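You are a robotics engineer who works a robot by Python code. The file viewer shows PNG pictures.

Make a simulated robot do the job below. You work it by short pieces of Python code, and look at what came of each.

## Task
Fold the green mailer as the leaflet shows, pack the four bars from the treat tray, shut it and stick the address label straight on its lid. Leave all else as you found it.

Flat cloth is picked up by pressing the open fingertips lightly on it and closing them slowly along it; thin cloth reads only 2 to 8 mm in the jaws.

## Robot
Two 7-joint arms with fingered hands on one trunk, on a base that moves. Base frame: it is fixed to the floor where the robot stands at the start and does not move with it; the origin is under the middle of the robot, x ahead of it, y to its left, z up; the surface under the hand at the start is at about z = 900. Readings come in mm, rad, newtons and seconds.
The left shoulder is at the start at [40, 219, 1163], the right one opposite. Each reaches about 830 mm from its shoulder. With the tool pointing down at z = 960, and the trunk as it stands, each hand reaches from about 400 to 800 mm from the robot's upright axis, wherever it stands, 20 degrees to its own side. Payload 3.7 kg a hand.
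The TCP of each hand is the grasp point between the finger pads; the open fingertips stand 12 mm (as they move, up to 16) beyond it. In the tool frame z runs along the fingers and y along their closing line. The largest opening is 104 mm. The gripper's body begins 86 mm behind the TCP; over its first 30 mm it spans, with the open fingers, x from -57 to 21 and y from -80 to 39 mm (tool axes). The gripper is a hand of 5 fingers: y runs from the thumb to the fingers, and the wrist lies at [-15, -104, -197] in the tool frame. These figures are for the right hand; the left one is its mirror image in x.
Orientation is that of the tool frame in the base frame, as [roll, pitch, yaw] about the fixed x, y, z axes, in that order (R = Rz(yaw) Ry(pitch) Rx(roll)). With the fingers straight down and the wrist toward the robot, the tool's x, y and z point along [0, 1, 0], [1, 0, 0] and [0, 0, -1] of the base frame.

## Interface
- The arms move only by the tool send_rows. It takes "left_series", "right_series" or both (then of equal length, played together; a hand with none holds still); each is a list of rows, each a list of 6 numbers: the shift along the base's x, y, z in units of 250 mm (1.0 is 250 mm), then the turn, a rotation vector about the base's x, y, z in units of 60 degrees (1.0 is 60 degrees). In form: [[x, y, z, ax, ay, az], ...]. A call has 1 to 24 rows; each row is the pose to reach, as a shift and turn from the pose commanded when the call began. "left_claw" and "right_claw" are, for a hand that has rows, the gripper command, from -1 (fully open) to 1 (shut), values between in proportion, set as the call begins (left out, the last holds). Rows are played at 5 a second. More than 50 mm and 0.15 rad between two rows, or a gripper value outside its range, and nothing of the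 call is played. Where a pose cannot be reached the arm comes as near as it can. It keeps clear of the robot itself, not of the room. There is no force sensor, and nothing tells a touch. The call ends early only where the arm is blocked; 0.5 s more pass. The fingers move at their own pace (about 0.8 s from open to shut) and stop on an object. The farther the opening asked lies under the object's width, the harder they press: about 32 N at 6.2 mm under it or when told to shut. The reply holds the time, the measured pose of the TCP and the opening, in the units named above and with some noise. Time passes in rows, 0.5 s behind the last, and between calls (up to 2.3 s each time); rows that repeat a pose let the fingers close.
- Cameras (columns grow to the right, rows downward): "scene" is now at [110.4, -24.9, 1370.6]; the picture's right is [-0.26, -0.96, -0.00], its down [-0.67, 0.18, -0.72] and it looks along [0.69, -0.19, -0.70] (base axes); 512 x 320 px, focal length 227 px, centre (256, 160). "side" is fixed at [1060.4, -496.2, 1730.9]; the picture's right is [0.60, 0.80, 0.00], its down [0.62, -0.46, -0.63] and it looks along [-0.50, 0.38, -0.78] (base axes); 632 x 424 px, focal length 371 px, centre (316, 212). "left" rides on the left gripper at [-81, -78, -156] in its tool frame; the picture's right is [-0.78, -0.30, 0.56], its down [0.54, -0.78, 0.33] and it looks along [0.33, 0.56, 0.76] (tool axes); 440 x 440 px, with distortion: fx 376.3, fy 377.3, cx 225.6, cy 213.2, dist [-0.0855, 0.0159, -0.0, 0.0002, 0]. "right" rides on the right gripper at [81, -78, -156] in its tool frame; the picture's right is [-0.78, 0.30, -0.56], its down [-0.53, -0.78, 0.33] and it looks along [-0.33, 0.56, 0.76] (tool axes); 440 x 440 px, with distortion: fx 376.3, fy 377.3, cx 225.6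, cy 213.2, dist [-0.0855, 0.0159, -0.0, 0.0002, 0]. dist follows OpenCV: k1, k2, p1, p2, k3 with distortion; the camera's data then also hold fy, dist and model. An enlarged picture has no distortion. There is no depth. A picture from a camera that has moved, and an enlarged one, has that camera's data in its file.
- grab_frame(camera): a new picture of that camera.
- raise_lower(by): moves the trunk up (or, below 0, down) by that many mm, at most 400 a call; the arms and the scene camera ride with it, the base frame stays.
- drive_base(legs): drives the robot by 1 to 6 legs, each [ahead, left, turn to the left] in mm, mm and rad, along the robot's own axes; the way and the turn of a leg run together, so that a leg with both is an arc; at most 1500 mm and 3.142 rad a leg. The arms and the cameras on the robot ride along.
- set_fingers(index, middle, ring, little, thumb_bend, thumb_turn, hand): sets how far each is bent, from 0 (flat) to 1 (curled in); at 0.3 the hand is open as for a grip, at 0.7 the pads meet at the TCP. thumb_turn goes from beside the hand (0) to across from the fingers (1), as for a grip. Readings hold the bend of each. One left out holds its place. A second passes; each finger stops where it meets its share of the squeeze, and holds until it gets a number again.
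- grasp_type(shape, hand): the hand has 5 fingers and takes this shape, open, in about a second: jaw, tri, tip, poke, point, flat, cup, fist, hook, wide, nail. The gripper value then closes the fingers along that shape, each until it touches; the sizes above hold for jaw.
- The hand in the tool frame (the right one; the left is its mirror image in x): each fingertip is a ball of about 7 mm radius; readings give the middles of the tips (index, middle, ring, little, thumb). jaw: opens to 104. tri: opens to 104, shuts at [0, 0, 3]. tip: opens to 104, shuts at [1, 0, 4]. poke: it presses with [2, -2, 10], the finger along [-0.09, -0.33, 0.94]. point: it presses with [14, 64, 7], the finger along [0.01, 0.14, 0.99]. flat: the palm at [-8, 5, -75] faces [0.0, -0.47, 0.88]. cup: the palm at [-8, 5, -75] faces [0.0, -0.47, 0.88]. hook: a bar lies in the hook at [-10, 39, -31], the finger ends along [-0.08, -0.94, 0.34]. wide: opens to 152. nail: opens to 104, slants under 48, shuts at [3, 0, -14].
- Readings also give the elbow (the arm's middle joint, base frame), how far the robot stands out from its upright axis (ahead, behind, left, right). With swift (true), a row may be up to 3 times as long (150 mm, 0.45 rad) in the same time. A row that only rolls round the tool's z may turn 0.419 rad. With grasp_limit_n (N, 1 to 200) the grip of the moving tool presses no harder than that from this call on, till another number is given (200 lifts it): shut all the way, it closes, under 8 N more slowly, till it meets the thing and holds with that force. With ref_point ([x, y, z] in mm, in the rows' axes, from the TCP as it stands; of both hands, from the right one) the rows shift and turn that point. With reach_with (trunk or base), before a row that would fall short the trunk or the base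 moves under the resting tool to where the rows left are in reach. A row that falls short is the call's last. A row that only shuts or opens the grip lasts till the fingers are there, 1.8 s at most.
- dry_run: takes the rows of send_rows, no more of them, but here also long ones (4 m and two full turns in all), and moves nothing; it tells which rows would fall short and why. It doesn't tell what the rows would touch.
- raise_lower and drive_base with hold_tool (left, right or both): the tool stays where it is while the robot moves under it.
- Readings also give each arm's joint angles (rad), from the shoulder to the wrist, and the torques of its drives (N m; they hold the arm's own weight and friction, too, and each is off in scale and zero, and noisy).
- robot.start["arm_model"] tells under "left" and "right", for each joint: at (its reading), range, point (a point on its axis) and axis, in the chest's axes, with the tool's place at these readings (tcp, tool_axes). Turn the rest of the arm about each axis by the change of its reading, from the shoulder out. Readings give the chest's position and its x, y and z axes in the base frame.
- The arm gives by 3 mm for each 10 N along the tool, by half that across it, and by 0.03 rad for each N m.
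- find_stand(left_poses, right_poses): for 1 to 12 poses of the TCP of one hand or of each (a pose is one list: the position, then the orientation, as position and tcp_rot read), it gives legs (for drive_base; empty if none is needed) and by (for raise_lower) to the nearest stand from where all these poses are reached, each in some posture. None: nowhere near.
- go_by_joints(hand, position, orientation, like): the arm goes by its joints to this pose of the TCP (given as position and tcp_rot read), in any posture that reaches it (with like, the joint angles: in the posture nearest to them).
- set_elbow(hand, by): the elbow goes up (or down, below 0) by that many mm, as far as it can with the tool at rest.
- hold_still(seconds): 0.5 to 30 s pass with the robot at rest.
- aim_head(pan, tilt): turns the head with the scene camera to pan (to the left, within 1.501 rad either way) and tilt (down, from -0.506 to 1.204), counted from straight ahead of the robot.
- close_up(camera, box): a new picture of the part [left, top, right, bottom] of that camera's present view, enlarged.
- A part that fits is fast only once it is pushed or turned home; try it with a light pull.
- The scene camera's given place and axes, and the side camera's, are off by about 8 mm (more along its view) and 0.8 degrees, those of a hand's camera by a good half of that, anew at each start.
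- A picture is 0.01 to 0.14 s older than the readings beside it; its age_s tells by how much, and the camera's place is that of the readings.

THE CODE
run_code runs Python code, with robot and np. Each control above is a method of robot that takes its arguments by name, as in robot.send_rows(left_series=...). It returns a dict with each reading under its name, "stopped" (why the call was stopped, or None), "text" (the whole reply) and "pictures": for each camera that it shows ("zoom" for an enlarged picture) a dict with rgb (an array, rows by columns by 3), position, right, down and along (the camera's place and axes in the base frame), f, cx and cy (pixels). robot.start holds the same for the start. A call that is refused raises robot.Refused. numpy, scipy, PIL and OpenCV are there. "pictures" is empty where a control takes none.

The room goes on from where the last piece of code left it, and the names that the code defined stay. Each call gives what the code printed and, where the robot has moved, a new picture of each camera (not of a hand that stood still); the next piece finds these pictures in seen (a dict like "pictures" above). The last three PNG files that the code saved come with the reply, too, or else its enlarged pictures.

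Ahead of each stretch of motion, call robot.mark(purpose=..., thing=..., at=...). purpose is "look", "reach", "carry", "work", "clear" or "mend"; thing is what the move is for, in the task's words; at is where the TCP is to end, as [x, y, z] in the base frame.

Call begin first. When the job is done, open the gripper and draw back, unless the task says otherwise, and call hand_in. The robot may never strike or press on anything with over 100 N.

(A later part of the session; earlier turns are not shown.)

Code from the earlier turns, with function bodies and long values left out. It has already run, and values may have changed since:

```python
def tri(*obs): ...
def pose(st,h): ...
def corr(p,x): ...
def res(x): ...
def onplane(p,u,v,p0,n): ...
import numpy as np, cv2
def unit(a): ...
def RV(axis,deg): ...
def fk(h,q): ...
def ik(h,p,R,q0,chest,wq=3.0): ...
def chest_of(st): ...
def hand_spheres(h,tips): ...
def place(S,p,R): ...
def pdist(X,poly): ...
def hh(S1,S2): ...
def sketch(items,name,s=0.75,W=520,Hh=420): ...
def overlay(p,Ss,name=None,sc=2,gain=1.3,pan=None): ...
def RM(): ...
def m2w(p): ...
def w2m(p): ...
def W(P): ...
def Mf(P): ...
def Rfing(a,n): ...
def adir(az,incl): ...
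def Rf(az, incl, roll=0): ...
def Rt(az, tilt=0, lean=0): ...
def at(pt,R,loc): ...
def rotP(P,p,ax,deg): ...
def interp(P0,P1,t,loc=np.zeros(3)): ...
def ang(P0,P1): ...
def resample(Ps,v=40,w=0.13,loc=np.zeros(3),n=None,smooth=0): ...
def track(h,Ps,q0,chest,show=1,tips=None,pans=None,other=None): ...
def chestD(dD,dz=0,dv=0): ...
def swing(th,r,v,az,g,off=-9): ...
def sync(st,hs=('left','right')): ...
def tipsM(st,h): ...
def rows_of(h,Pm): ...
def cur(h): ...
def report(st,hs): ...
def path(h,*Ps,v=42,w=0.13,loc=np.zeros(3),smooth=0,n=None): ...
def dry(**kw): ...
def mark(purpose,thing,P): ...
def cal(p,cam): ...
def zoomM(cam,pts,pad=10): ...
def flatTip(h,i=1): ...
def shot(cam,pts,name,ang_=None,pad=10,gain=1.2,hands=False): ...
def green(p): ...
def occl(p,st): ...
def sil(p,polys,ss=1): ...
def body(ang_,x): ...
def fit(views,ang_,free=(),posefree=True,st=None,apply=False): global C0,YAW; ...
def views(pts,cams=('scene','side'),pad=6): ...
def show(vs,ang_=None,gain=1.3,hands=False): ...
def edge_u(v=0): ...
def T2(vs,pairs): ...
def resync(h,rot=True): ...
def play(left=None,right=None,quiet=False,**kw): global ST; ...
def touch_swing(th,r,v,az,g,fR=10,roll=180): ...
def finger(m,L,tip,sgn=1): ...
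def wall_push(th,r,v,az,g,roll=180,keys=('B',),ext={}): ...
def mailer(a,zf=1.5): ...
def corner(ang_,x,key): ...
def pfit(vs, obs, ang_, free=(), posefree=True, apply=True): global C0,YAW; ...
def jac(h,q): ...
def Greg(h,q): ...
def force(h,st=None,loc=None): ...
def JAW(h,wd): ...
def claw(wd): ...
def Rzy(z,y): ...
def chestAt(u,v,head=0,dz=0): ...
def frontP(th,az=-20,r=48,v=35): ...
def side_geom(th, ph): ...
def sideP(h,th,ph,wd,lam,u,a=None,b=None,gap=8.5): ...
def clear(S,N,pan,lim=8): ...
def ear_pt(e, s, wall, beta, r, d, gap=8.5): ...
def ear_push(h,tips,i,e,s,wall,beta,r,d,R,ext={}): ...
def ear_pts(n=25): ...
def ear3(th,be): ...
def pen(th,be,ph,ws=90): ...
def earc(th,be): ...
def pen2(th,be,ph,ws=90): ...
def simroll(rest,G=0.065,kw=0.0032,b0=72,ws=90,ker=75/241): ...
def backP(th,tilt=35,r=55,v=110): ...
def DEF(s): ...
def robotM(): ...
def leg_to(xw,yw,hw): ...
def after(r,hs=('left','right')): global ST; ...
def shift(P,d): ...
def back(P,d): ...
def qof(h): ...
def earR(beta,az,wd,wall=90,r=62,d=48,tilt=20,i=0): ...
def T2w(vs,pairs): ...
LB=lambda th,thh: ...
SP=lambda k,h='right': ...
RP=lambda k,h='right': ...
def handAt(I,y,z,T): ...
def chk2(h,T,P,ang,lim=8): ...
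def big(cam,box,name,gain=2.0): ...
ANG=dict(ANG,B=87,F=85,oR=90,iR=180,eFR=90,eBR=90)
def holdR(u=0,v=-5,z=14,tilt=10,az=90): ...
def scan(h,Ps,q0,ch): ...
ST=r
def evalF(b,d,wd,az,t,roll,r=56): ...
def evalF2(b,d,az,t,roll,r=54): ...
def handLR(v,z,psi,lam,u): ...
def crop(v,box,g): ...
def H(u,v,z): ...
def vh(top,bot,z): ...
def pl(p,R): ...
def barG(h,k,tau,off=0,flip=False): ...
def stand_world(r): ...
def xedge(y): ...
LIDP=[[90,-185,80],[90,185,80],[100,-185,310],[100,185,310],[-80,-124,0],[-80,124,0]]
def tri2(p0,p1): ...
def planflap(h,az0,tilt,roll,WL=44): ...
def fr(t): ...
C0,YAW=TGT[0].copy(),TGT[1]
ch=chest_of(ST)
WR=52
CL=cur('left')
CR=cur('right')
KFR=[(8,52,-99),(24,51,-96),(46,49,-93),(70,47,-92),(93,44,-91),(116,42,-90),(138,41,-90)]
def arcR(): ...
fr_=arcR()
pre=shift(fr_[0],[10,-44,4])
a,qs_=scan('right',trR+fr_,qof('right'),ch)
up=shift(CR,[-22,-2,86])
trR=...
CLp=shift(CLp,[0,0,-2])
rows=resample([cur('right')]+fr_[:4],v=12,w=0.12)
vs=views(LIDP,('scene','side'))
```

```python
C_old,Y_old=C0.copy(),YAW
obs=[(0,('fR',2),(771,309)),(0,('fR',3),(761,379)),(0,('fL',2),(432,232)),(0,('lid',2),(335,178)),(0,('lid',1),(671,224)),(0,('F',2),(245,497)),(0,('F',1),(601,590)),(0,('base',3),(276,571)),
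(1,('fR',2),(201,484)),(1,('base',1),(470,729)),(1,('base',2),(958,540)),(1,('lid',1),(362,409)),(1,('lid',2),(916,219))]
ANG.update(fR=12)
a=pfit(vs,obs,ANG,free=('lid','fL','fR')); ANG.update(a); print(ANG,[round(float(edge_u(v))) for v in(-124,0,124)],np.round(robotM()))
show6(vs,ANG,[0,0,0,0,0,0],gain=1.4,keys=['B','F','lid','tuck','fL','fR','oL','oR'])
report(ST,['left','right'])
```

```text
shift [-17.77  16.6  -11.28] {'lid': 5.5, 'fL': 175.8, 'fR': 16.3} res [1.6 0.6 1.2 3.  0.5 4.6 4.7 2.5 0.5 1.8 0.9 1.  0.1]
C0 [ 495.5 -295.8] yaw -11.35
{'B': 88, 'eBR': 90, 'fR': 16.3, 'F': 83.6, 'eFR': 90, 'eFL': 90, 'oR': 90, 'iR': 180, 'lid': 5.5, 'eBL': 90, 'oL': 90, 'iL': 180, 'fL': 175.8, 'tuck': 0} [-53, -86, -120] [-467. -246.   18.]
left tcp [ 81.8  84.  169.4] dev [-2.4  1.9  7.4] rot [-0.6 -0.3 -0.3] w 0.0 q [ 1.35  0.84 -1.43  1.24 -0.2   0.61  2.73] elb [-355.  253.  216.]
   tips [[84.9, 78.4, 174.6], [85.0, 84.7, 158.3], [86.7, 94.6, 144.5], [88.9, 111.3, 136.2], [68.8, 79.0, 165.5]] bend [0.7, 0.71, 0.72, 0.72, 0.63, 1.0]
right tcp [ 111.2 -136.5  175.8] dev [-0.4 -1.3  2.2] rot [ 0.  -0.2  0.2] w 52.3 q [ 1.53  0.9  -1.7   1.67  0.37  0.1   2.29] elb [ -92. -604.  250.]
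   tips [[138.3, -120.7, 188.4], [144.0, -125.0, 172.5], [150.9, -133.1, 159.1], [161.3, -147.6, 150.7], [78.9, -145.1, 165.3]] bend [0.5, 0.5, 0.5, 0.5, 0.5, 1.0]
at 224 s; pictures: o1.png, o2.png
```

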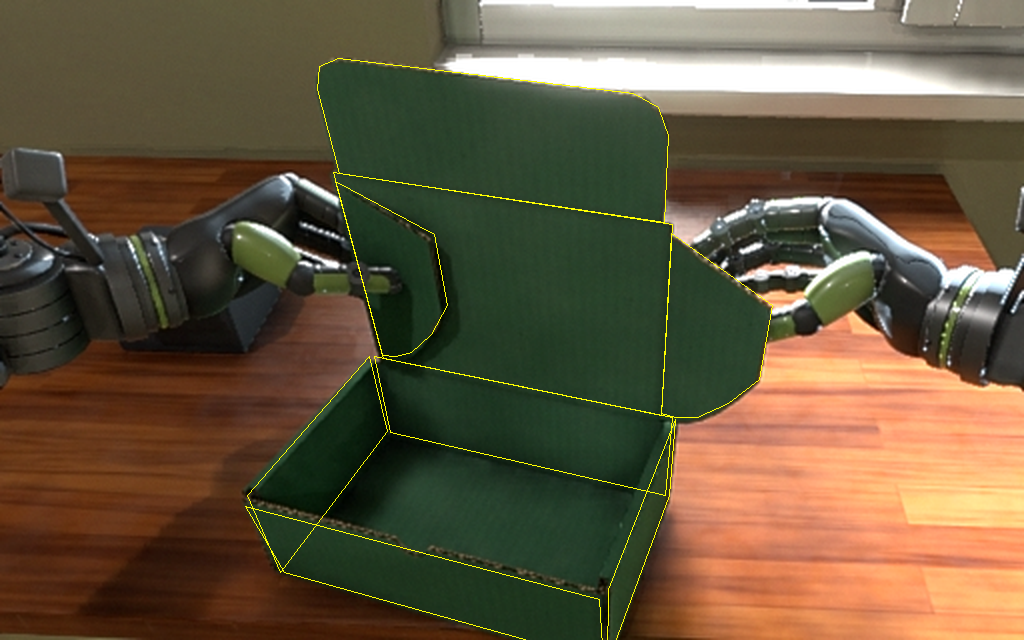

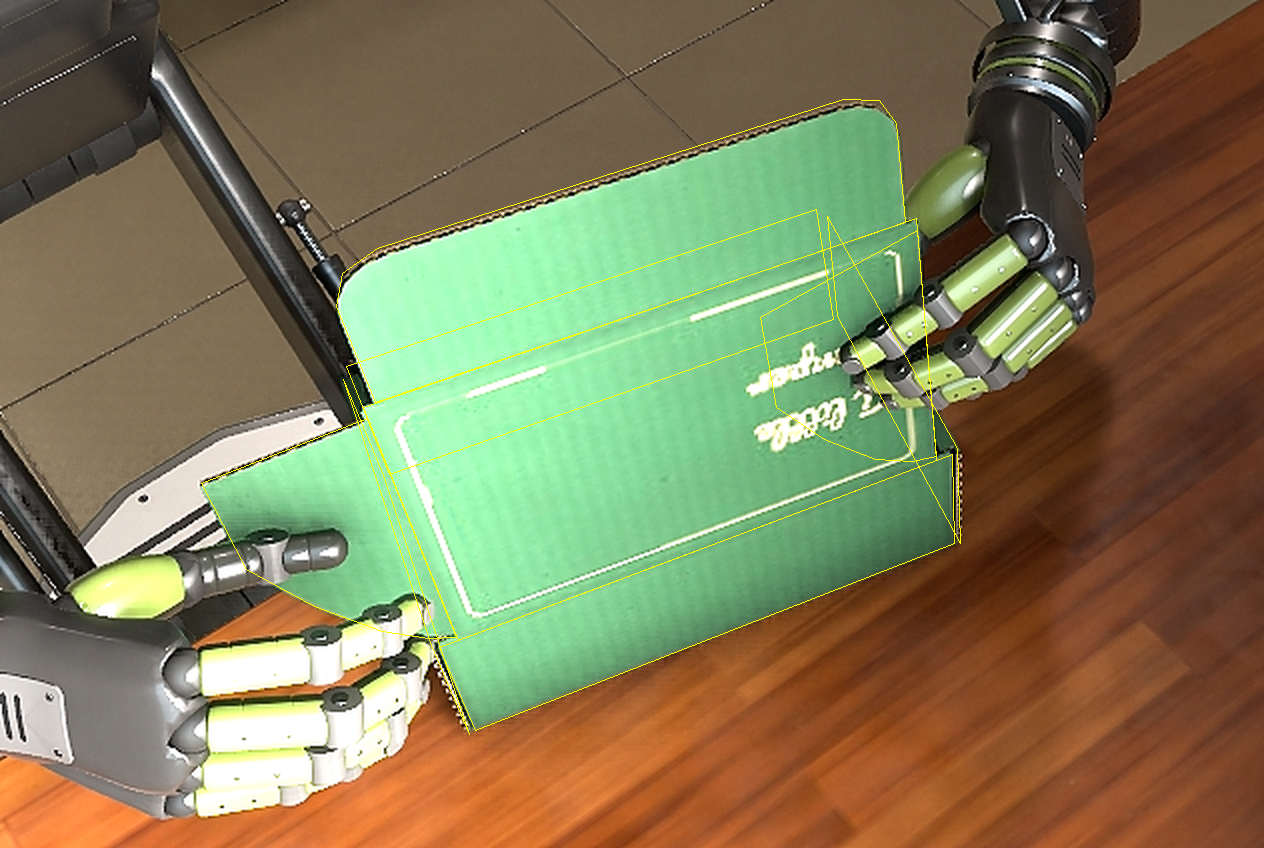

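```python
DEF('''
def flapG(h,ph,D,tilt=20,s=96,lead=8,roll=0,a=None):
    """pinch on the lid's side flap, fingers on its outer face"""
    sg=1 if h=='left' else -1; H,es,no=lidframe(a); ov=np.array([0,sg*1.,0])
    d=lambda p:(ov*np.cos(rad(p))-no*np.sin(rad(p)),ov*np.sin(rad(p))+no*np.cos(rad(p)))
    al,_=d(ph); al2,m2=d(ph+lead)
    R=Rzy(-al2*np.cos(rad(tilt))-es*np.sin(rad(tilt)),m2)@Rot.from_rotvec([0,0,sg*rad(roll)]).as_matrix()
    return (H+s*es+112.5*ov+D*al-3*R[:,2],R)
''')
DEF('''
def frame_about(pM,deg):
    pw=m2w(np.array([pM[0],pM[1],0.]))[:2]; a=rad(deg); d=C0-pw
    return pw+np.array([np.cos(a)*d[0]-np.sin(a)*d[1],np.sin(a)*d[0]+np.cos(a)*d[1]]),YAW+a
''')
ch=chest_of(ST); A_=dict(ANG,fR=9)
G0=flapG('right',9,44); print(np.round(G0[0]))
c_=cur('right')
loop=resample([c_,shift(c_,[6,-46,0]),(np.array([100,-200,176.]),interp(c_,G0,0.5)[1]),(np.array([72,-196,176.]),G0[1]),shift(G0,[2,0,0])],v=26,w=0.13,smooth=1)
print([chk('right',WR,P,A_,10) for P in loop])
LS=place(hand_spheres('left',np.array(ST['left_fingertips']))[0],*Mf(pose(ST,'left'))); S3=hand_spheres('right',JAW('right',3))[0]
tw=[]
for t in np.linspace(0,1,10)[1:]:
    ph=9+t*94; fr_t=frame_about((77,79),13*min(1,t*1.6)); P=flapG('right',ph,44,tilt=20+8*t,lead=8-6*t)
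    tw.append(inframe(*fr_t,lambda:[P])[0]); print(round(ph),chk('right',3,P,dict(ANG,fR=ph),10),round(hh(place(S3,*tw[-1]),LS)),end='; ')
a,qs_=scan('right',loop+tw,qof('right'),ch); print(); print(a); print(np.round(qs_[::2],2))
dry(right=(loop+tw)[:24])
```

```text
[  69. -159.  176.]
[['fR:thT 5'], [], ['fR:thT 6'], ['fR:thT 5'], ['fR:thT 4'], ['fR:thT 5'], [], [], []]
19 ['fR:ringT -1'] 214; 30 ['fR:ringT -1'] 211; 40 ['fR:ringT -0'] 206; 51 ['fR:midT -0'] 199; 61 ['fR:midT -0'] 190; 72 ['fR:midT -0'] 179; 82 ['fR:midT -0'] 169; 93 ['fR:midT -0'] 155; 103 ['fR:midT -0'] 120; 
-14.44(j2@17)
[[ 1.55  0.94 -1.74  1.65  0.39  0.16  2.28]
 [ 1.47  1.05 -1.63  1.79  0.43  0.    2.24]
 [ 1.2   1.1  -1.31  2.02  0.29 -0.4   2.38]
 [ 1.07  1.03 -1.15  2.21  0.2  -0.86  2.5 ]
 [ 1.01  0.84 -1.08  2.2   0.16 -1.07  2.46]
 [ 0.95  0.61 -1.03  2.21 -0.04 -1.5   2.45]
 [ 0.9   0.33 -0.98  2.09 -0.29 -1.81  2.37]
 [ 0.77 -0.02 -0.83  1.87 -0.72 -1.91  2.19]
 [ 0.77 -0.36 -0.69  1.51 -1.14 -1.97  2.23]]
right hand would fall short: row 18 (row 18: the arm would meet the robot's body; short by 10.0 mm and 0.209 rad; another posture of the arm reaches the last pose; with reach_with the robot looks for a place from which the rows are in reach)
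right fingertips at the last pose, as now bent (base frame): [[543.0, -450.0, 1079.0], [536.0, -449.0, 1063.0], [526.0, -446.0, 1049.0], [508.0, -445.0, 1041.0], [555.0, -384.0, 1074.0]]
at 224 s; pictures: scene, side
```

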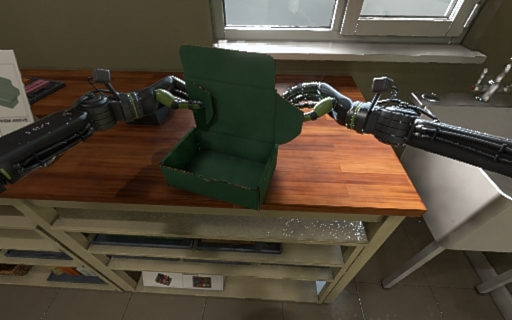

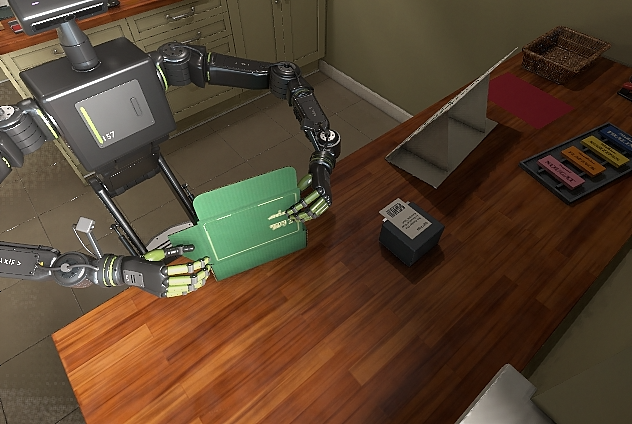

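```python
loop=resample([c_,shift(c_,[8,-50,0]),(np.array([100,-208,176.]),interp(c_,G0,0.5)[1]),(np.array([70,-204,176.]),G0[1]),shift(G0,[2,0,0])],v=26,w=0.13,smooth=1)
CLe=shift(cur('left'),[0,0,5])
mark('mend','green mailer (right lid flap)',loop[-1])
play(left=[interp(cur('left'),CLe,0.5)]+[CLe]*(len(loop)-1),right=loop); force('left')
ANG.update(fR=9)
vs=views(LIDP,('scene','side'))
show6(vs,ANG,[0,0,0,0,0,0],gain=1.4,keys=['B','F','lid','tuck','fL','fR','oL','oR'])
```

```text
left tcp [ 82.2  83.6 169.9] dev [-2.   1.5  2.9] rot [-0.5 -0.1 -0.3] w 0.0 q [ 1.36  0.84 -1.44  1.24 -0.21  0.6   2.73] elb [-357.  252.  217.]
   tips [[84.8, 78.1, 174.4], [85.3, 84.3, 158.8], [86.7, 94.6, 145.0], [89.2, 110.9, 136.7], [69.2, 78.6, 166.1]] bend [0.71, 0.72, 0.72, 0.72, 0.63, 1.0]
right tcp [  68.5 -159.9  177.8] dev [-2.1 -1.3  2. ] rot [-0.2 -0.1  0.2] w 52.9 q [ 1.11  0.87 -1.19  2.22  0.15 -1.08  2.54] elb [-107. -604.  171.]
   tips [[101.5, -163.7, 184.1], [100.6, -169.1, 167.6], [98.9, -178.5, 153.4], [97.2, -195.5, 143.6], [35.9, -147.5, 174.4]] bend [0.5, 0.5, 0.5, 0.5, 0.5, 1.0]
left pushes with [ 1.7  3.9 -4.4] dtau [-2.08  0.57 -0.85 -3.91 -1.07 -0.29 -0.16]
at 227 s; pictures: scene, right, side, o1.png, o2.png
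```

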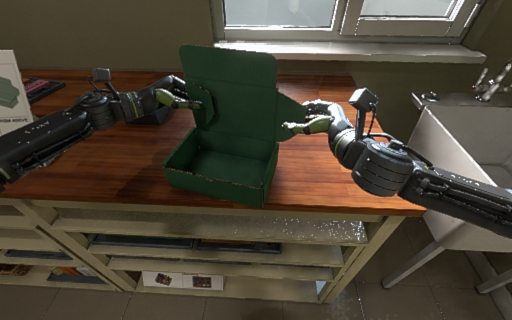

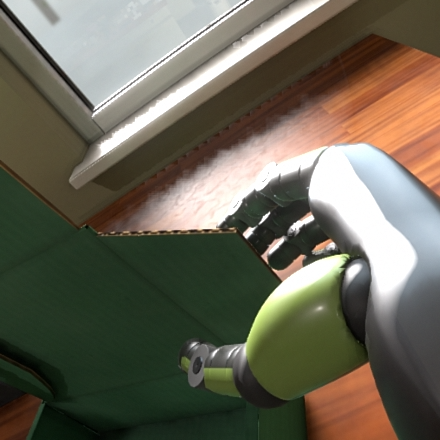

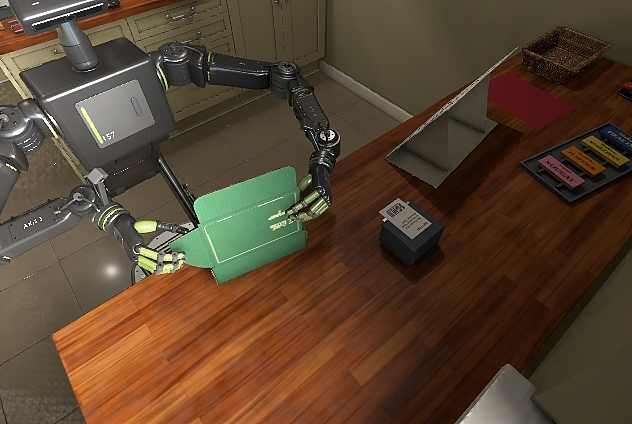

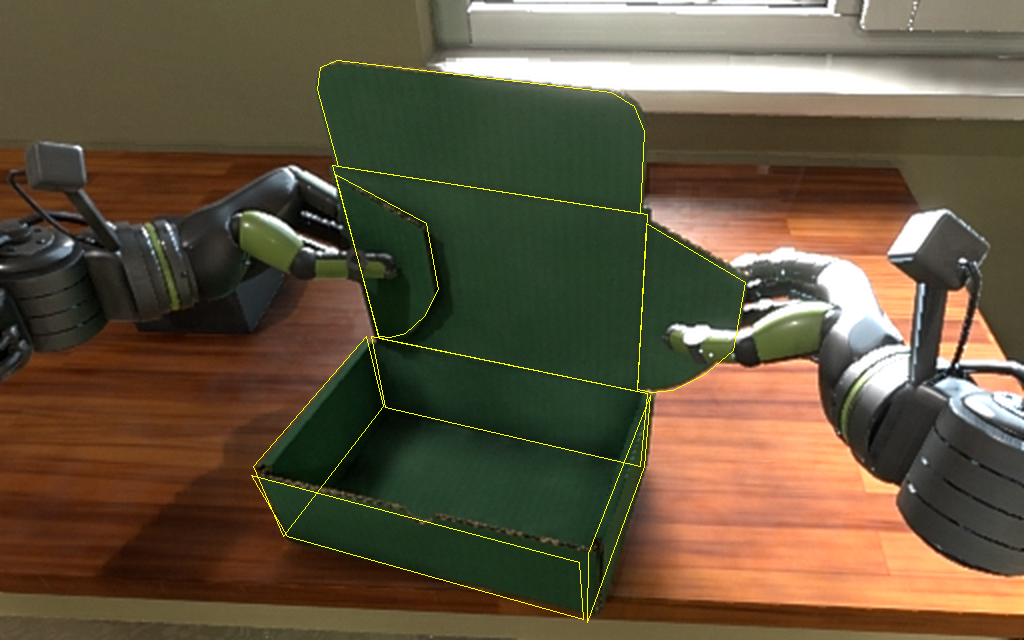

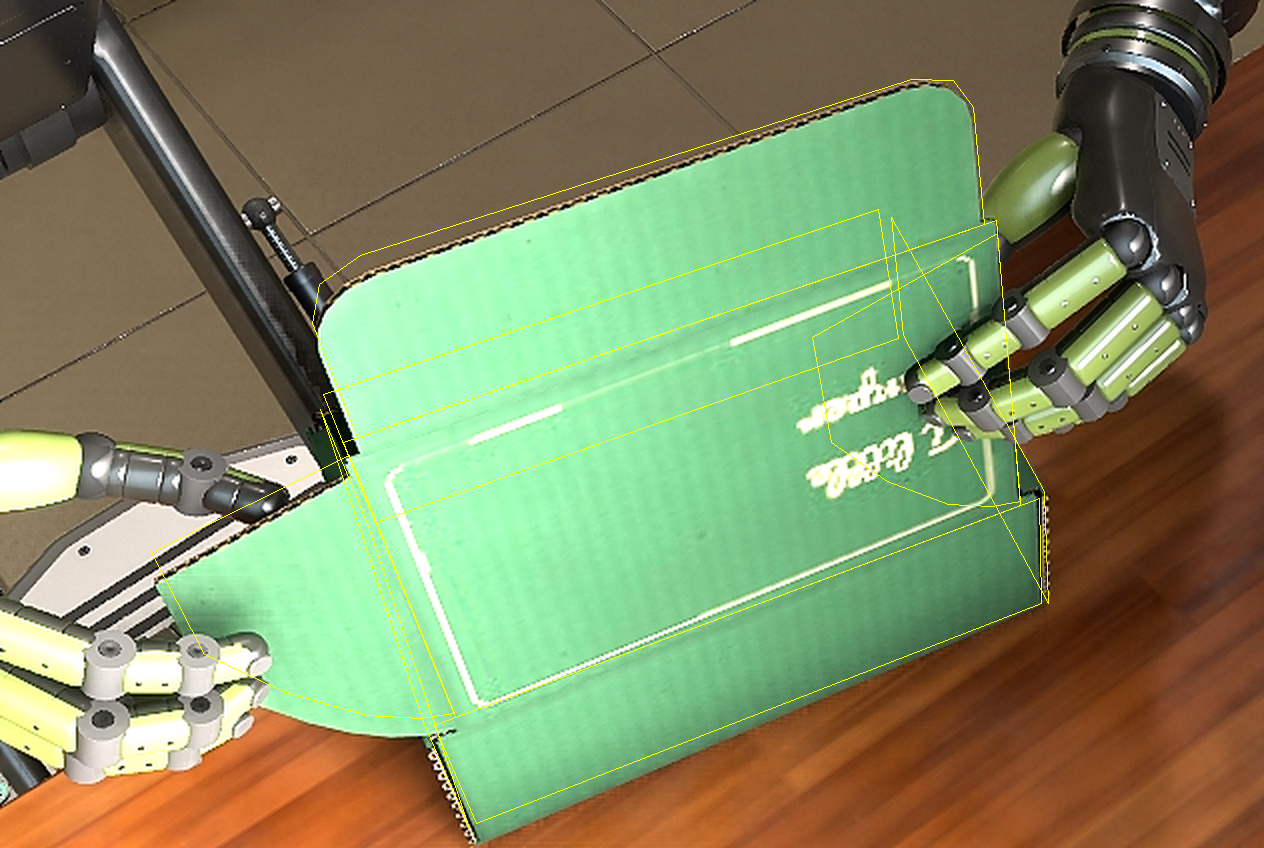

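```python
C0,YAW=frame_about((77,79),1.5); ANG.update(fR=7)
G0=flapG('right',7,40,lead=10)
mark('work','green mailer (right lid flap)',G0)
play(right=[G0],quiet=True)
play(right=[G0],right_claw=1.0)
def twist():
    tw=[]
    for t in np.linspace(0,1,13)[1:]:
        ph=7+t*95; fr_t=frame_about((77,79),11*min(1,t*1.6)); P=flapG('right',ph,40,tilt=20+8*t,lead=10-32*max(0,(t-0.3)/0.7))
        tw.append(inframe(*fr_t,lambda:[P])[0])
    return tw
tw=twist(); print(scan('right',tw,qof('right'),chest_of(ST))[0],[round(ang(a,b),2) for a,b in zip(tw[:-1],tw[1:])])
dry(right=tw)
```

```text
right tcp [  69.6 -156.1  177.2] dev [-1.  -1.2  1.3] rot [-0.3 -0.2  0.1] w 1.6 q [ 1.12  0.87 -1.19  2.19  0.17 -1.02  2.52] elb [-123. -596.  173.]
   tips [[78.8, -152.7, 182.3], [78.4, -159.3, 166.5], [78.8, -167.5, 152.4], [68.6, -182.0, 140.5], [65.7, -152.6, 175.7]] bend [0.7, 0.69, 0.68, 0.71, 0.71, 1.0]
0.14(j6@11) [np.float64(0.11), np.float64(0.11), np.float64(0.09), np.float64(0.05), np.float64(0.05), np.float64(0.05), np.float64(0.06), np.float64(0.07), np.float64(0.07), np.float64(0.07), np.float64(0.07)]
every row is in reach
right fingertips at the last pose, as now bent (base frame): [[554.0, -425.0, 1080.0], [545.0, -428.0, 1062.0], [537.0, -432.0, 1051.0], [519.0, -429.0, 1041.0], [547.0, -415.0, 1074.0]]
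at 230 s; pictures: scene, right, side
```

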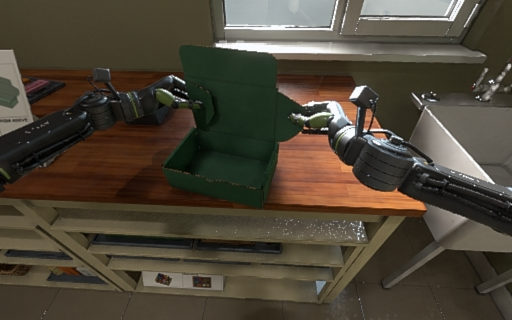

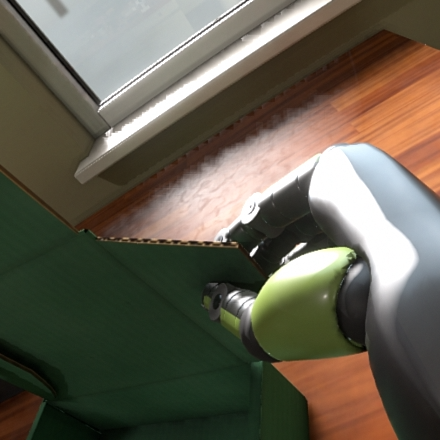

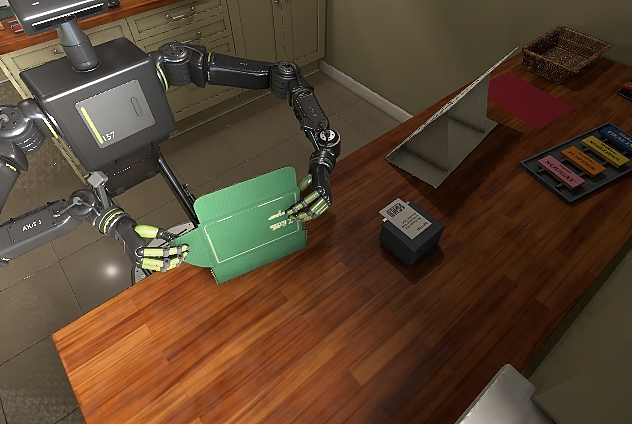

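```python
NF=frame_about((77,79),11)
play(right=tw,quiet=True)
C0,YAW=NF; ANG.update(fR=100)
report(ST,['left','right'])
vs=views(LIDP,('scene','side'))
show6(vs,ANG,[0,0,0,0,0,0],gain=1.4,keys=['B','F','lid','tuck','fL','fR','oL','oR'])
```

```text
left tcp [ 82.9  85.8 171.3] dev [-1.9  5.4  4.3] rot [-0.4 -0.1  0.3] w 0.0 q [ 1.36  0.84 -1.44  1.24 -0.21  0.6   2.74] elb [-315.  345.  216.]
   tips [[83.6, 80.5, 176.2], [85.2, 86.9, 159.3], [86.0, 96.5, 146.1], [95.4, 111.2, 138.2], [68.0, 83.7, 166.8]] bend [0.71, 0.72, 0.73, 0.72, 0.63, 1.0]
right tcp [  33.3 -107.1  175. ] dev [-1.4 -2.5  0.9] rot [-0.5 -0.2 -0.3] w 0.2 q [ 0.85 -0.11 -0.87  1.75 -0.75 -2.02  2.22] elb [-229. -263.   67.]
   tips [[41.3, -112.9, 179.6], [32.5, -114.8, 163.8], [21.8, -114.0, 150.4], [5.1, -116.4, 141.4], [34.3, -101.2, 175.2]] bend [0.7, 0.7, 0.71, 0.72, 0.7, 1.0]
at 233 s; pictures: scene, right, left, side, o1.png, o2.png
```

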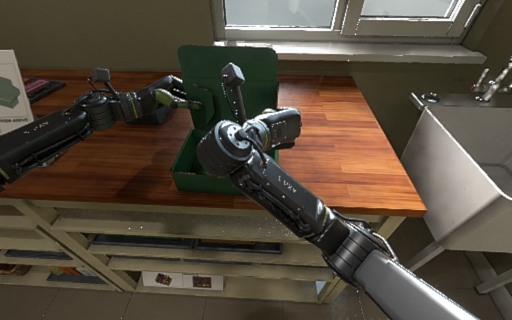

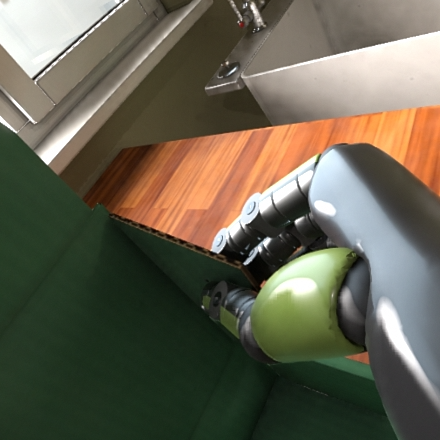

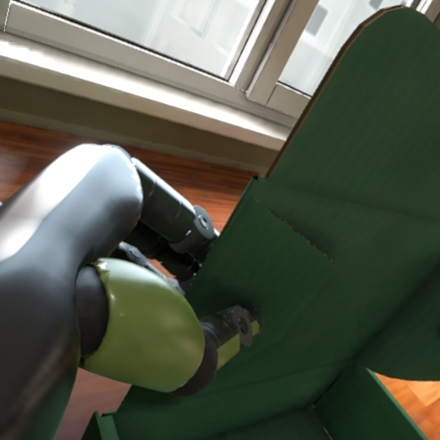

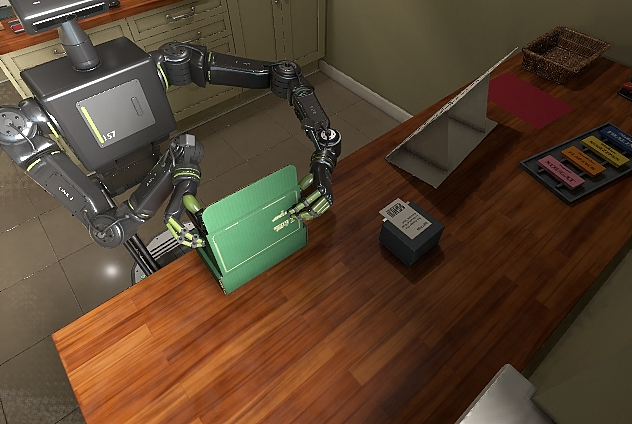

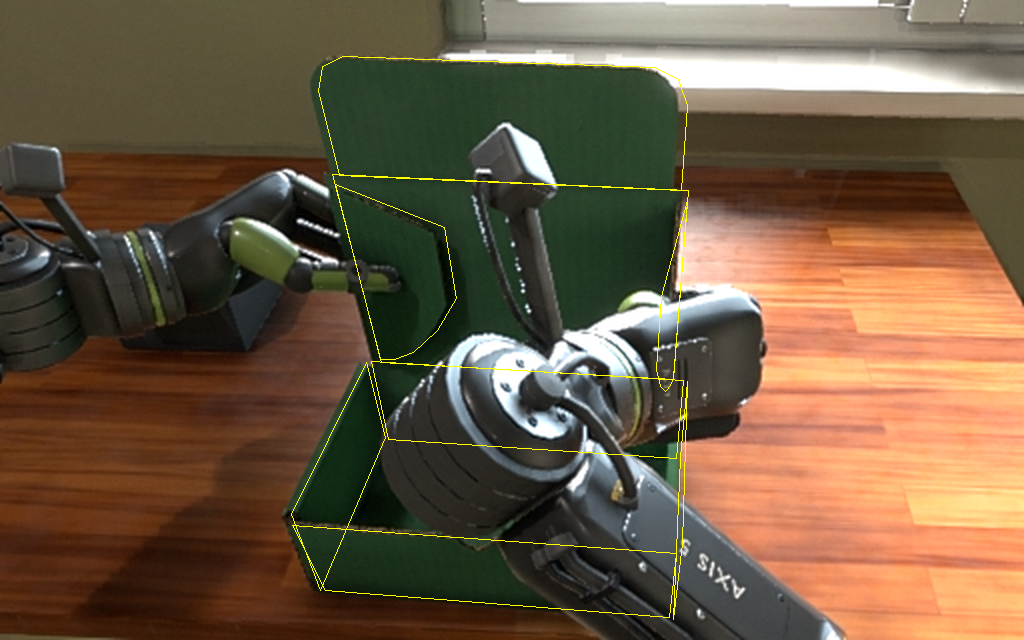

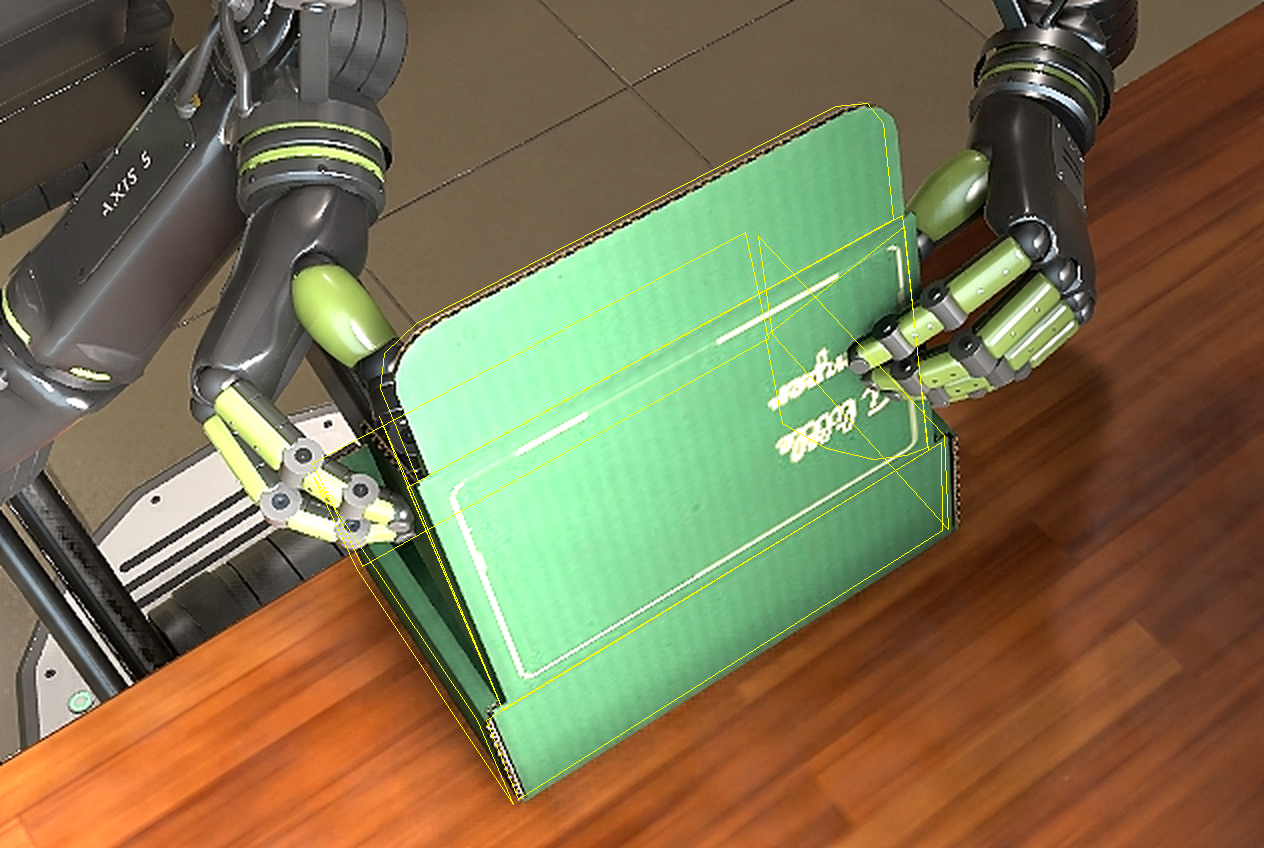

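```python
reframe([0,2,0,0,0,0]); WR=46; ch=chest_of(ST)
pk=[flapF('right',ph,D,WR,az,t,s=100,roll=4) for ph,D,az,t in [(100,44,-32,28),(120,43,-42,28)]]
print([(np.round(p[0][0]),p[1],p[2]) for p in pk],[chk('right',WR,p[0],dict(ANG,fR=ph),8) for p,ph in zip(pk,(100,120))])
T0=flapP('right',57,46,WR,-90,20,s=90,roll=12)
bk_=[pk[1][0],(np.array([16,-118,174.]),mirR(handR(-55,26,6))),(np.array([18,-160,175.]),mirR(handR(-72,23,9))),(np.array([34,-184,176.]),mirR(handR(-84,21,11))),(np.array([62,-178,176.]),T0[1]),shift(T0,[4,-5,0])]
r1=resample([cur('right')]+[p[0] for p in pk],v=14,w=0.12); r2=resample(bk_,v=26,w=0.13,smooth=1)
print([chk('right',WR,P,dict(ANG,fR=57),9) for P in r2]); a,qs_=scan('right',r1+r2,qof('right'),ch); print(a,np.round(qs_[-1],2))
dry(right=r1+r2)
```

```text
C0 [ 511.1 -312.1] yaw 1.15 edge [-93, -98, -103, -107, -111]
[(array([  8., -93., 172.]), 'idxT', np.float64(8.5)), (array([  8., -83., 173.]), 'idxT', np.float64(8.0))] [['fR:idxT -0'], ['fR:idxT -0']]
[['fR:mid -10'], ['fR:idx -8'], ['fR:idxT -3'], ['fR:idxT 8'], [], [], [], [], ['fR:thT 6']]
0.12(j6@0) [ 0.71  0.46 -0.3   1.62  1.31 -0.87  0.67]
every row is in reach
right fingertips at the last pose, as now bent (base frame): [[595.0, -458.0, 1083.0], [599.0, -465.0, 1066.0], [601.0, -474.0, 1053.0], [604.0, -491.0, 1042.0], [585.0, -463.0, 1076.0]]
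at 233 s; pictures: scene, side
```

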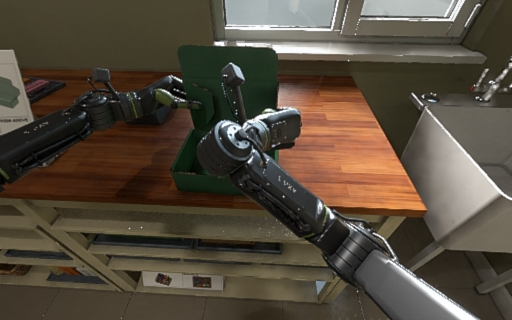

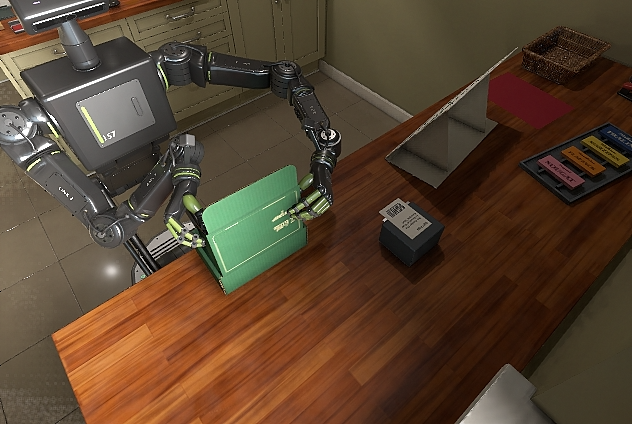

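```python
play(right=[cur('right')],right_claw=claw(WR),quiet=True)
play(right=r1+r2)
ANG.update(fR=57)
vs=views(LIDP,('scene','side'))
show6(vs,ANG,[0,0,0,0,0,0],gain=1.4,keys=['B','F','lid','tuck','fL','fR','oL','oR']); report(ST,['left'])
```

```text
right tcp [  76.7 -154.8  176.7] dev [-0.6 -1.7  1.6] rot [-0.1 -0.2  0.3] w 45.8 q [ 0.88  0.72 -0.69  1.63  1.53 -0.57  0.74] elb [-249. -518.  115.]
   tips [[104.9, -147.0, 187.3], [108.5, -153.7, 171.5], [112.9, -161.6, 157.1], [116.8, -177.4, 147.3], [46.8, -153.9, 169.8]] bend [0.52, 0.53, 0.52, 0.53, 0.52, 1.0]
left tcp [ 82.4  81.4 169.7] dev [-2.3  3.   2.7] rot [-0.5 -0.1 -0. ] w 0.0 q [ 1.36  0.84 -1.44  1.25 -0.21  0.6   2.73] elb [-315.  343.  216.]
   tips [[83.2, 76.1, 174.6], [84.8, 82.5, 157.7], [86.8, 91.5, 145.3], [95.1, 106.7, 136.6], [67.6, 79.4, 165.2]] bend [0.71, 0.72, 0.73, 0.72, 0.63, 1.0]
at 238 s; pictures: scene, right, left, side, o1.png, o2.png
```

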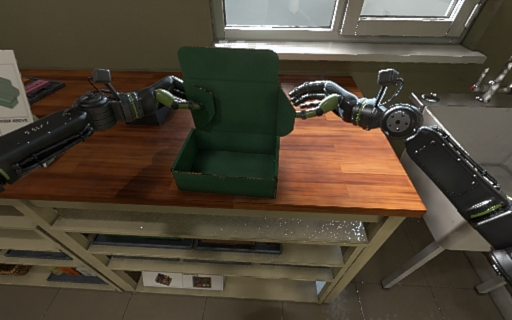

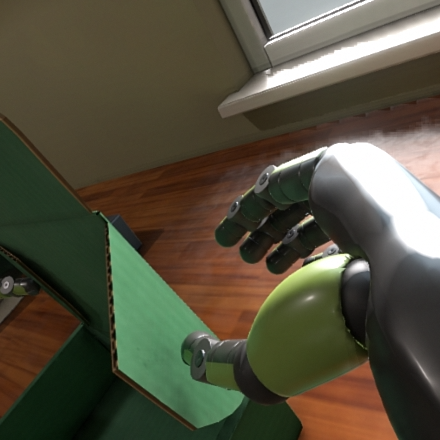

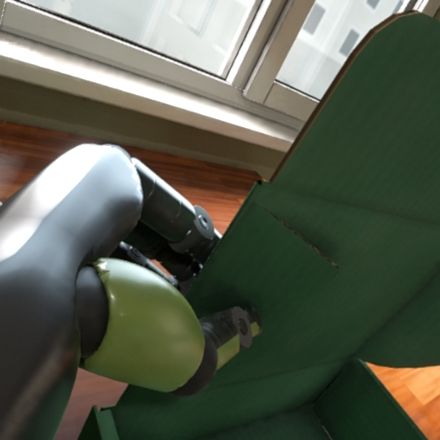

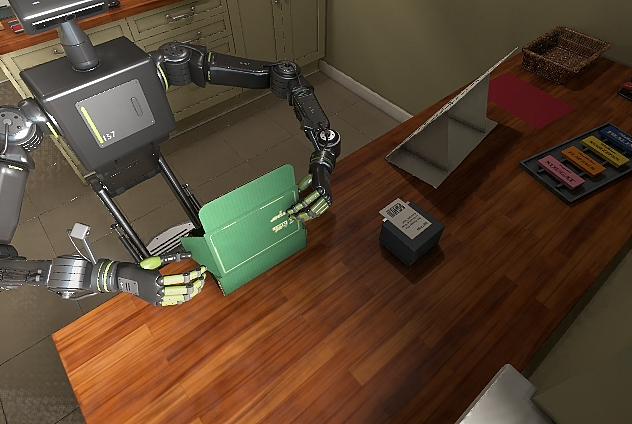

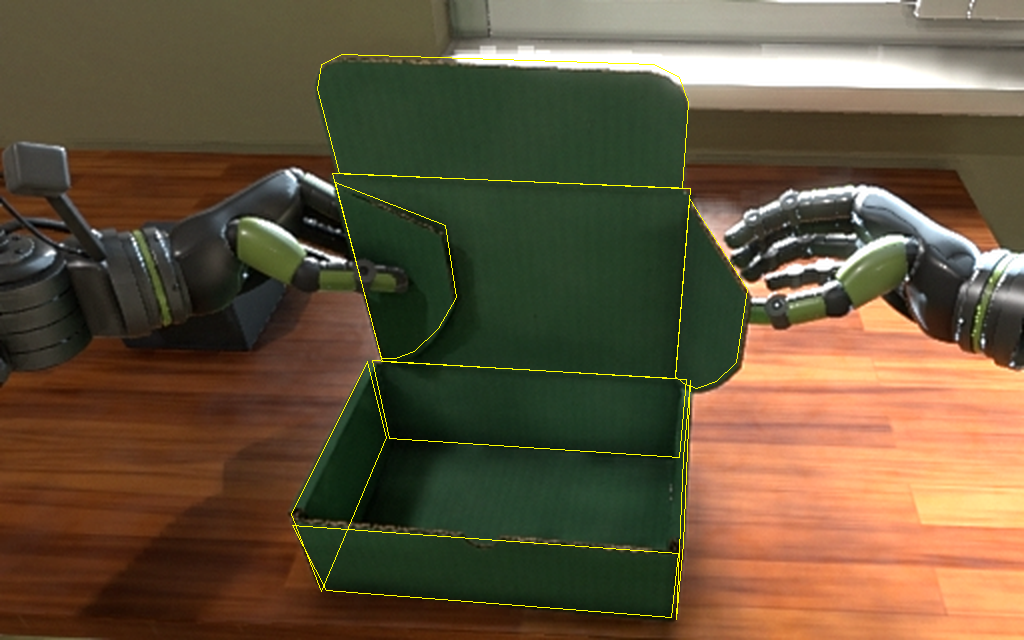

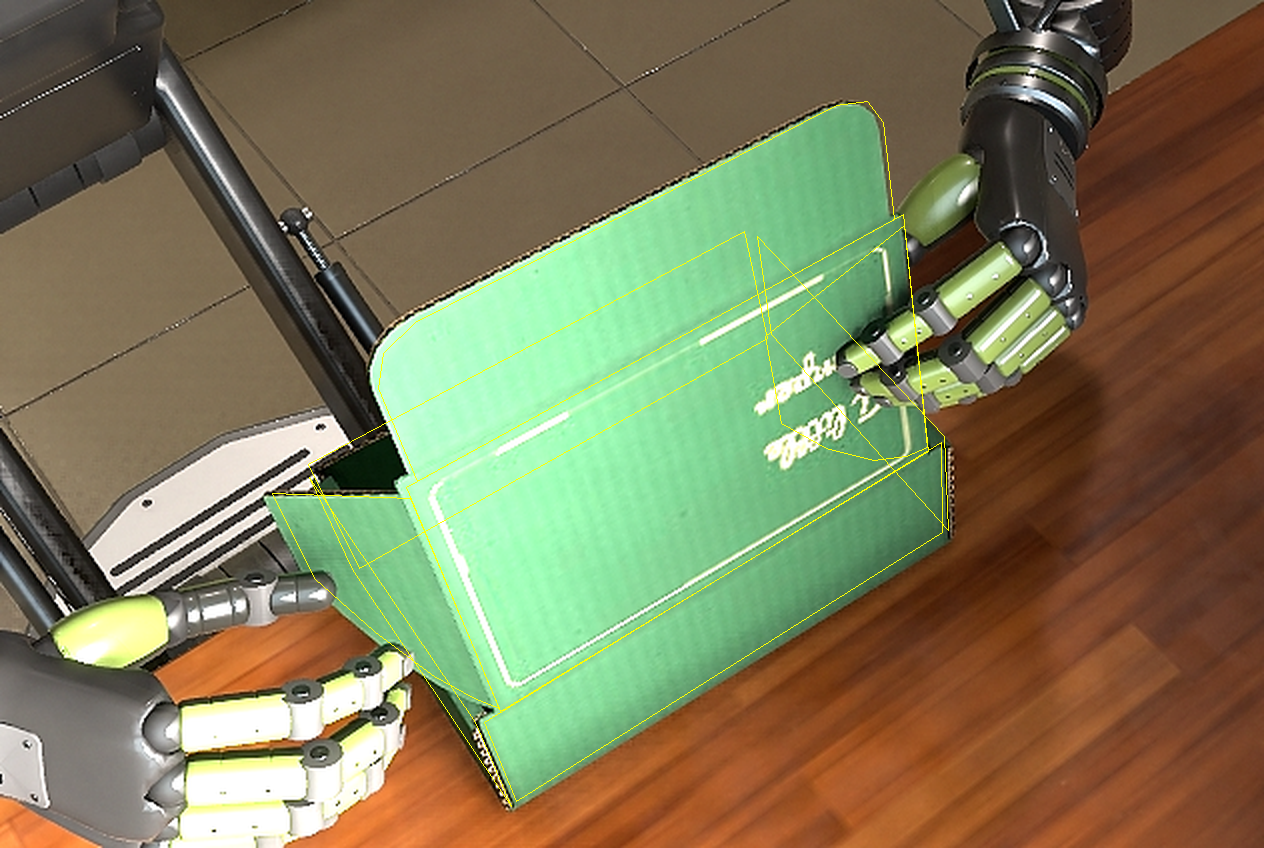

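```python
ANG.update(lid=6)
fr_=[flapP('right',ph,D,WR,-90,20,s=90,roll=12) for ph,D in [(57,46),(75,44),(95,42),(118,41),(140,40)]]
Hh,es,no=lidframe(); PS=(Hh+92*es-2.5*no+np.array([0,-76,0]),fr_[-1][1])
print([np.round(P[0]) for P in fr_+[PS]],[chk('right',WR,P,dict(ANG,fR=ph),7) for P,ph in zip(fr_,(57,75,95,118,140))])
play(right=resample([cur('right')]+fr_,v=12,w=0.12))
play(right=path('right',PS,n=3),right_claw=1.0)
ANG.update(fR=165)
vs=views(LIDP,('scene','side'))
show6(vs,ANG,[0,0,0,0,0,0],gain=1.5,keys=['B','F','lid','tuck','fL','fR','oL','oR'])
```

```text
[array([  72., -148.,  175.]), array([  66., -136.,  174.]), array([  64., -121.,  174.]), array([  66., -104.,  174.]), array([ 74., -91., 175.]), array([ 73., -76., 171.])] [['fR:thT 0'], ['fR:thT 0'], ['fR:thT -0'], ['fR:thT -0'], ['fR:thT -0']]
right tcp [ 72.6 -92.5 173.9] dev [-0.9 -1.9 -1. ] rot [-0.  -0.3  0.3] w 47.2 q [ 0.92  0.59 -0.76  1.65  1.26 -0.55  0.98] elb [-229. -479.  112.]
   tips [[100.9, -84.7, 184.5], [104.5, -91.4, 168.7], [108.9, -99.3, 154.3], [112.7, -115.0, 144.5], [41.5, -91.5, 166.1]] bend [0.52, 0.53, 0.52, 0.53, 0.51, 1.0]
right tcp [ 71.7 -77.8 172.1] dev [-1.6 -1.8  1. ] rot [-0.  -0.1  0.3] w 32.9 q [ 0.92  0.56 -0.77  1.64  1.2  -0.55  1.02] elb [-226. -467.  107.]
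   tips [[85.3, -70.7, 179.5], [91.3, -77.1, 163.3], [93.6, -85.3, 149.3], [97.7, -102.3, 140.3], [38.8, -77.7, 163.9]] bend [0.64, 0.62, 0.64, 0.64, 0.55, 1.0]
at 241 s; pictures: scene, right, side, o1.png, o2.png
```

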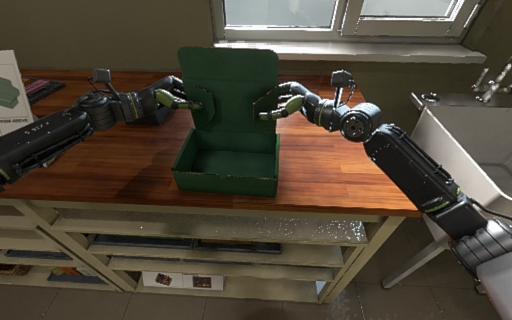

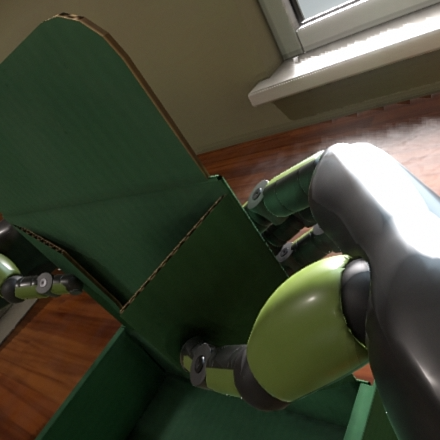

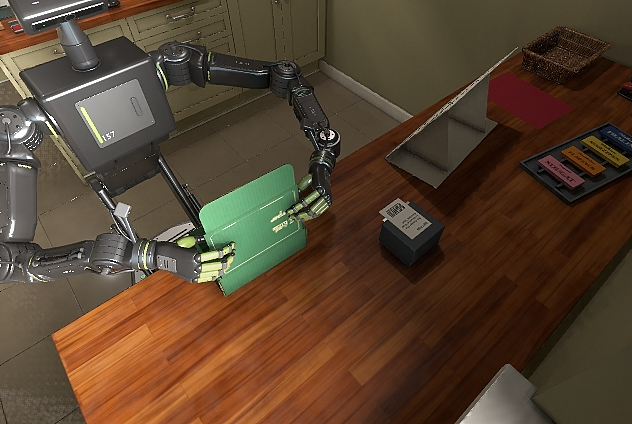

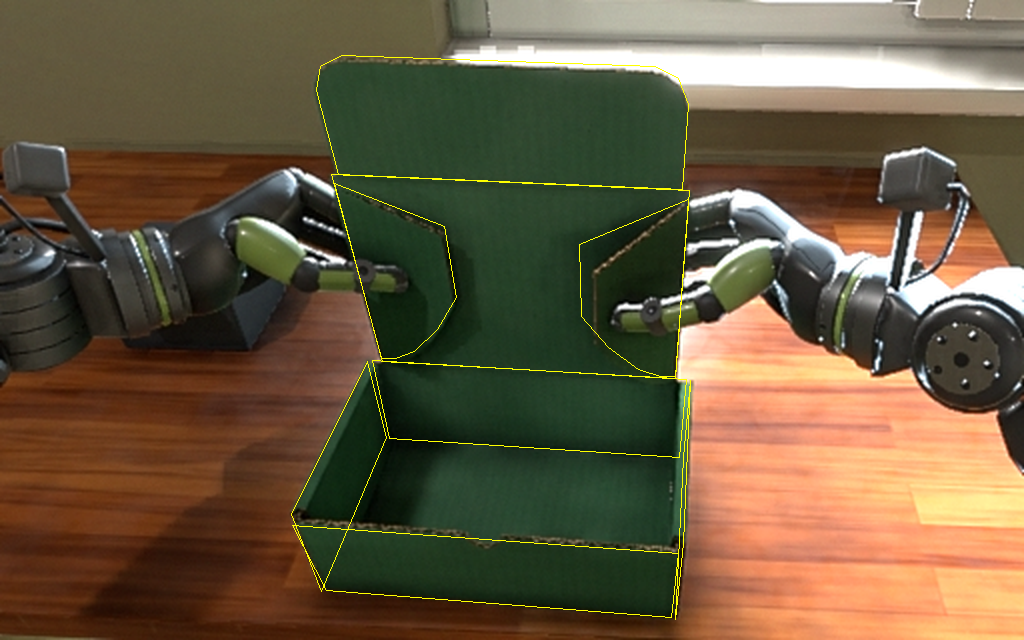

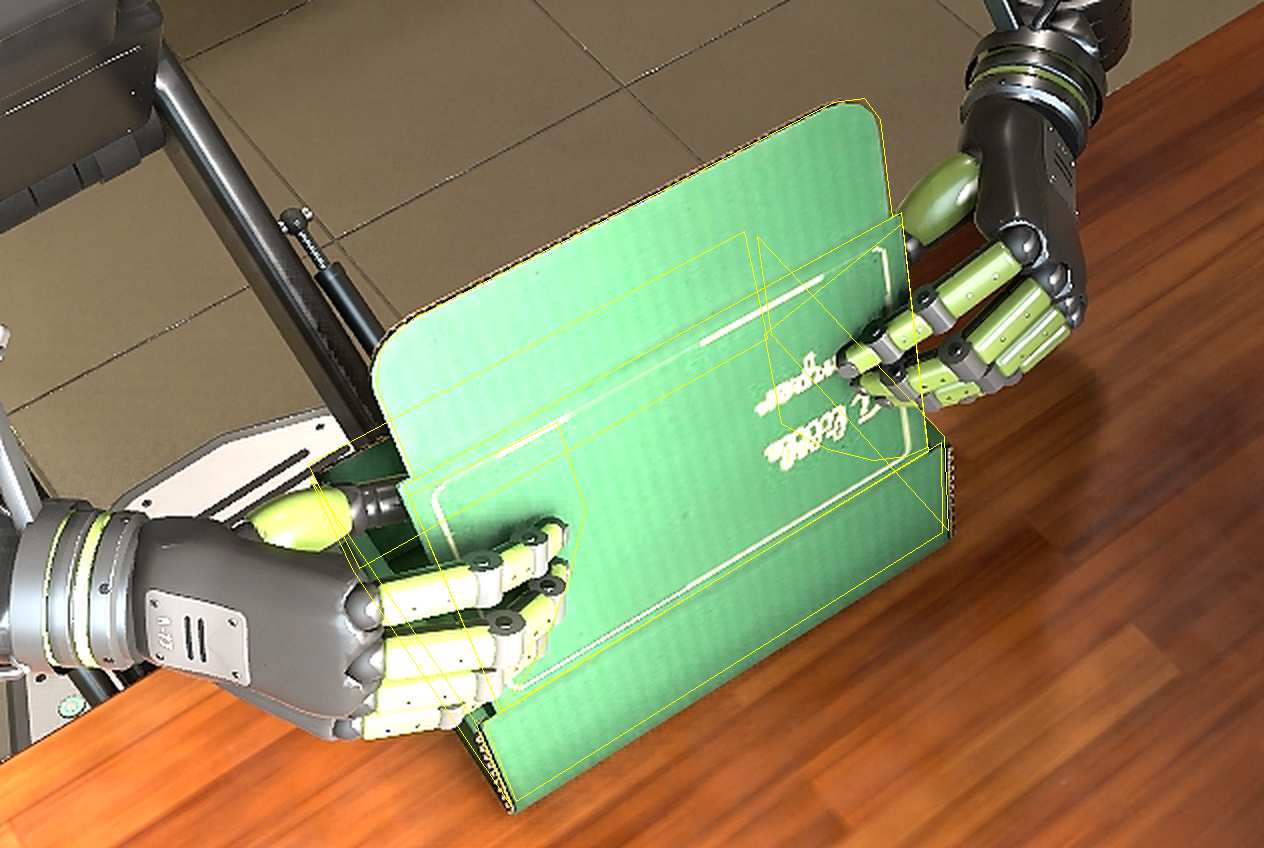

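```python
r=robot.hold_still(seconds=1.5); ST=r; report(ST,['right'])
big('scene',[170,60,330,160],'a.png',2.0)
```

```text
right tcp [ 73.3 -77.5 173.4] dev [ 0.  -1.5  2.3] rot [ 0.  -0.3  0.1] w 2.6 q [ 0.92  0.56 -0.77  1.64  1.19 -0.55  1.02] elb [-226. -467.  107.]
   tips [[76.2, -70.8, 178.7], [77.9, -77.8, 161.3], [80.8, -88.1, 149.8], [84.6, -103.2, 138.8], [59.6, -76.9, 170.4]] bend [0.71, 0.71, 0.72, 0.72, 0.62, 1.0]
at 242 s; pictures: scene, right, side, a.png
```

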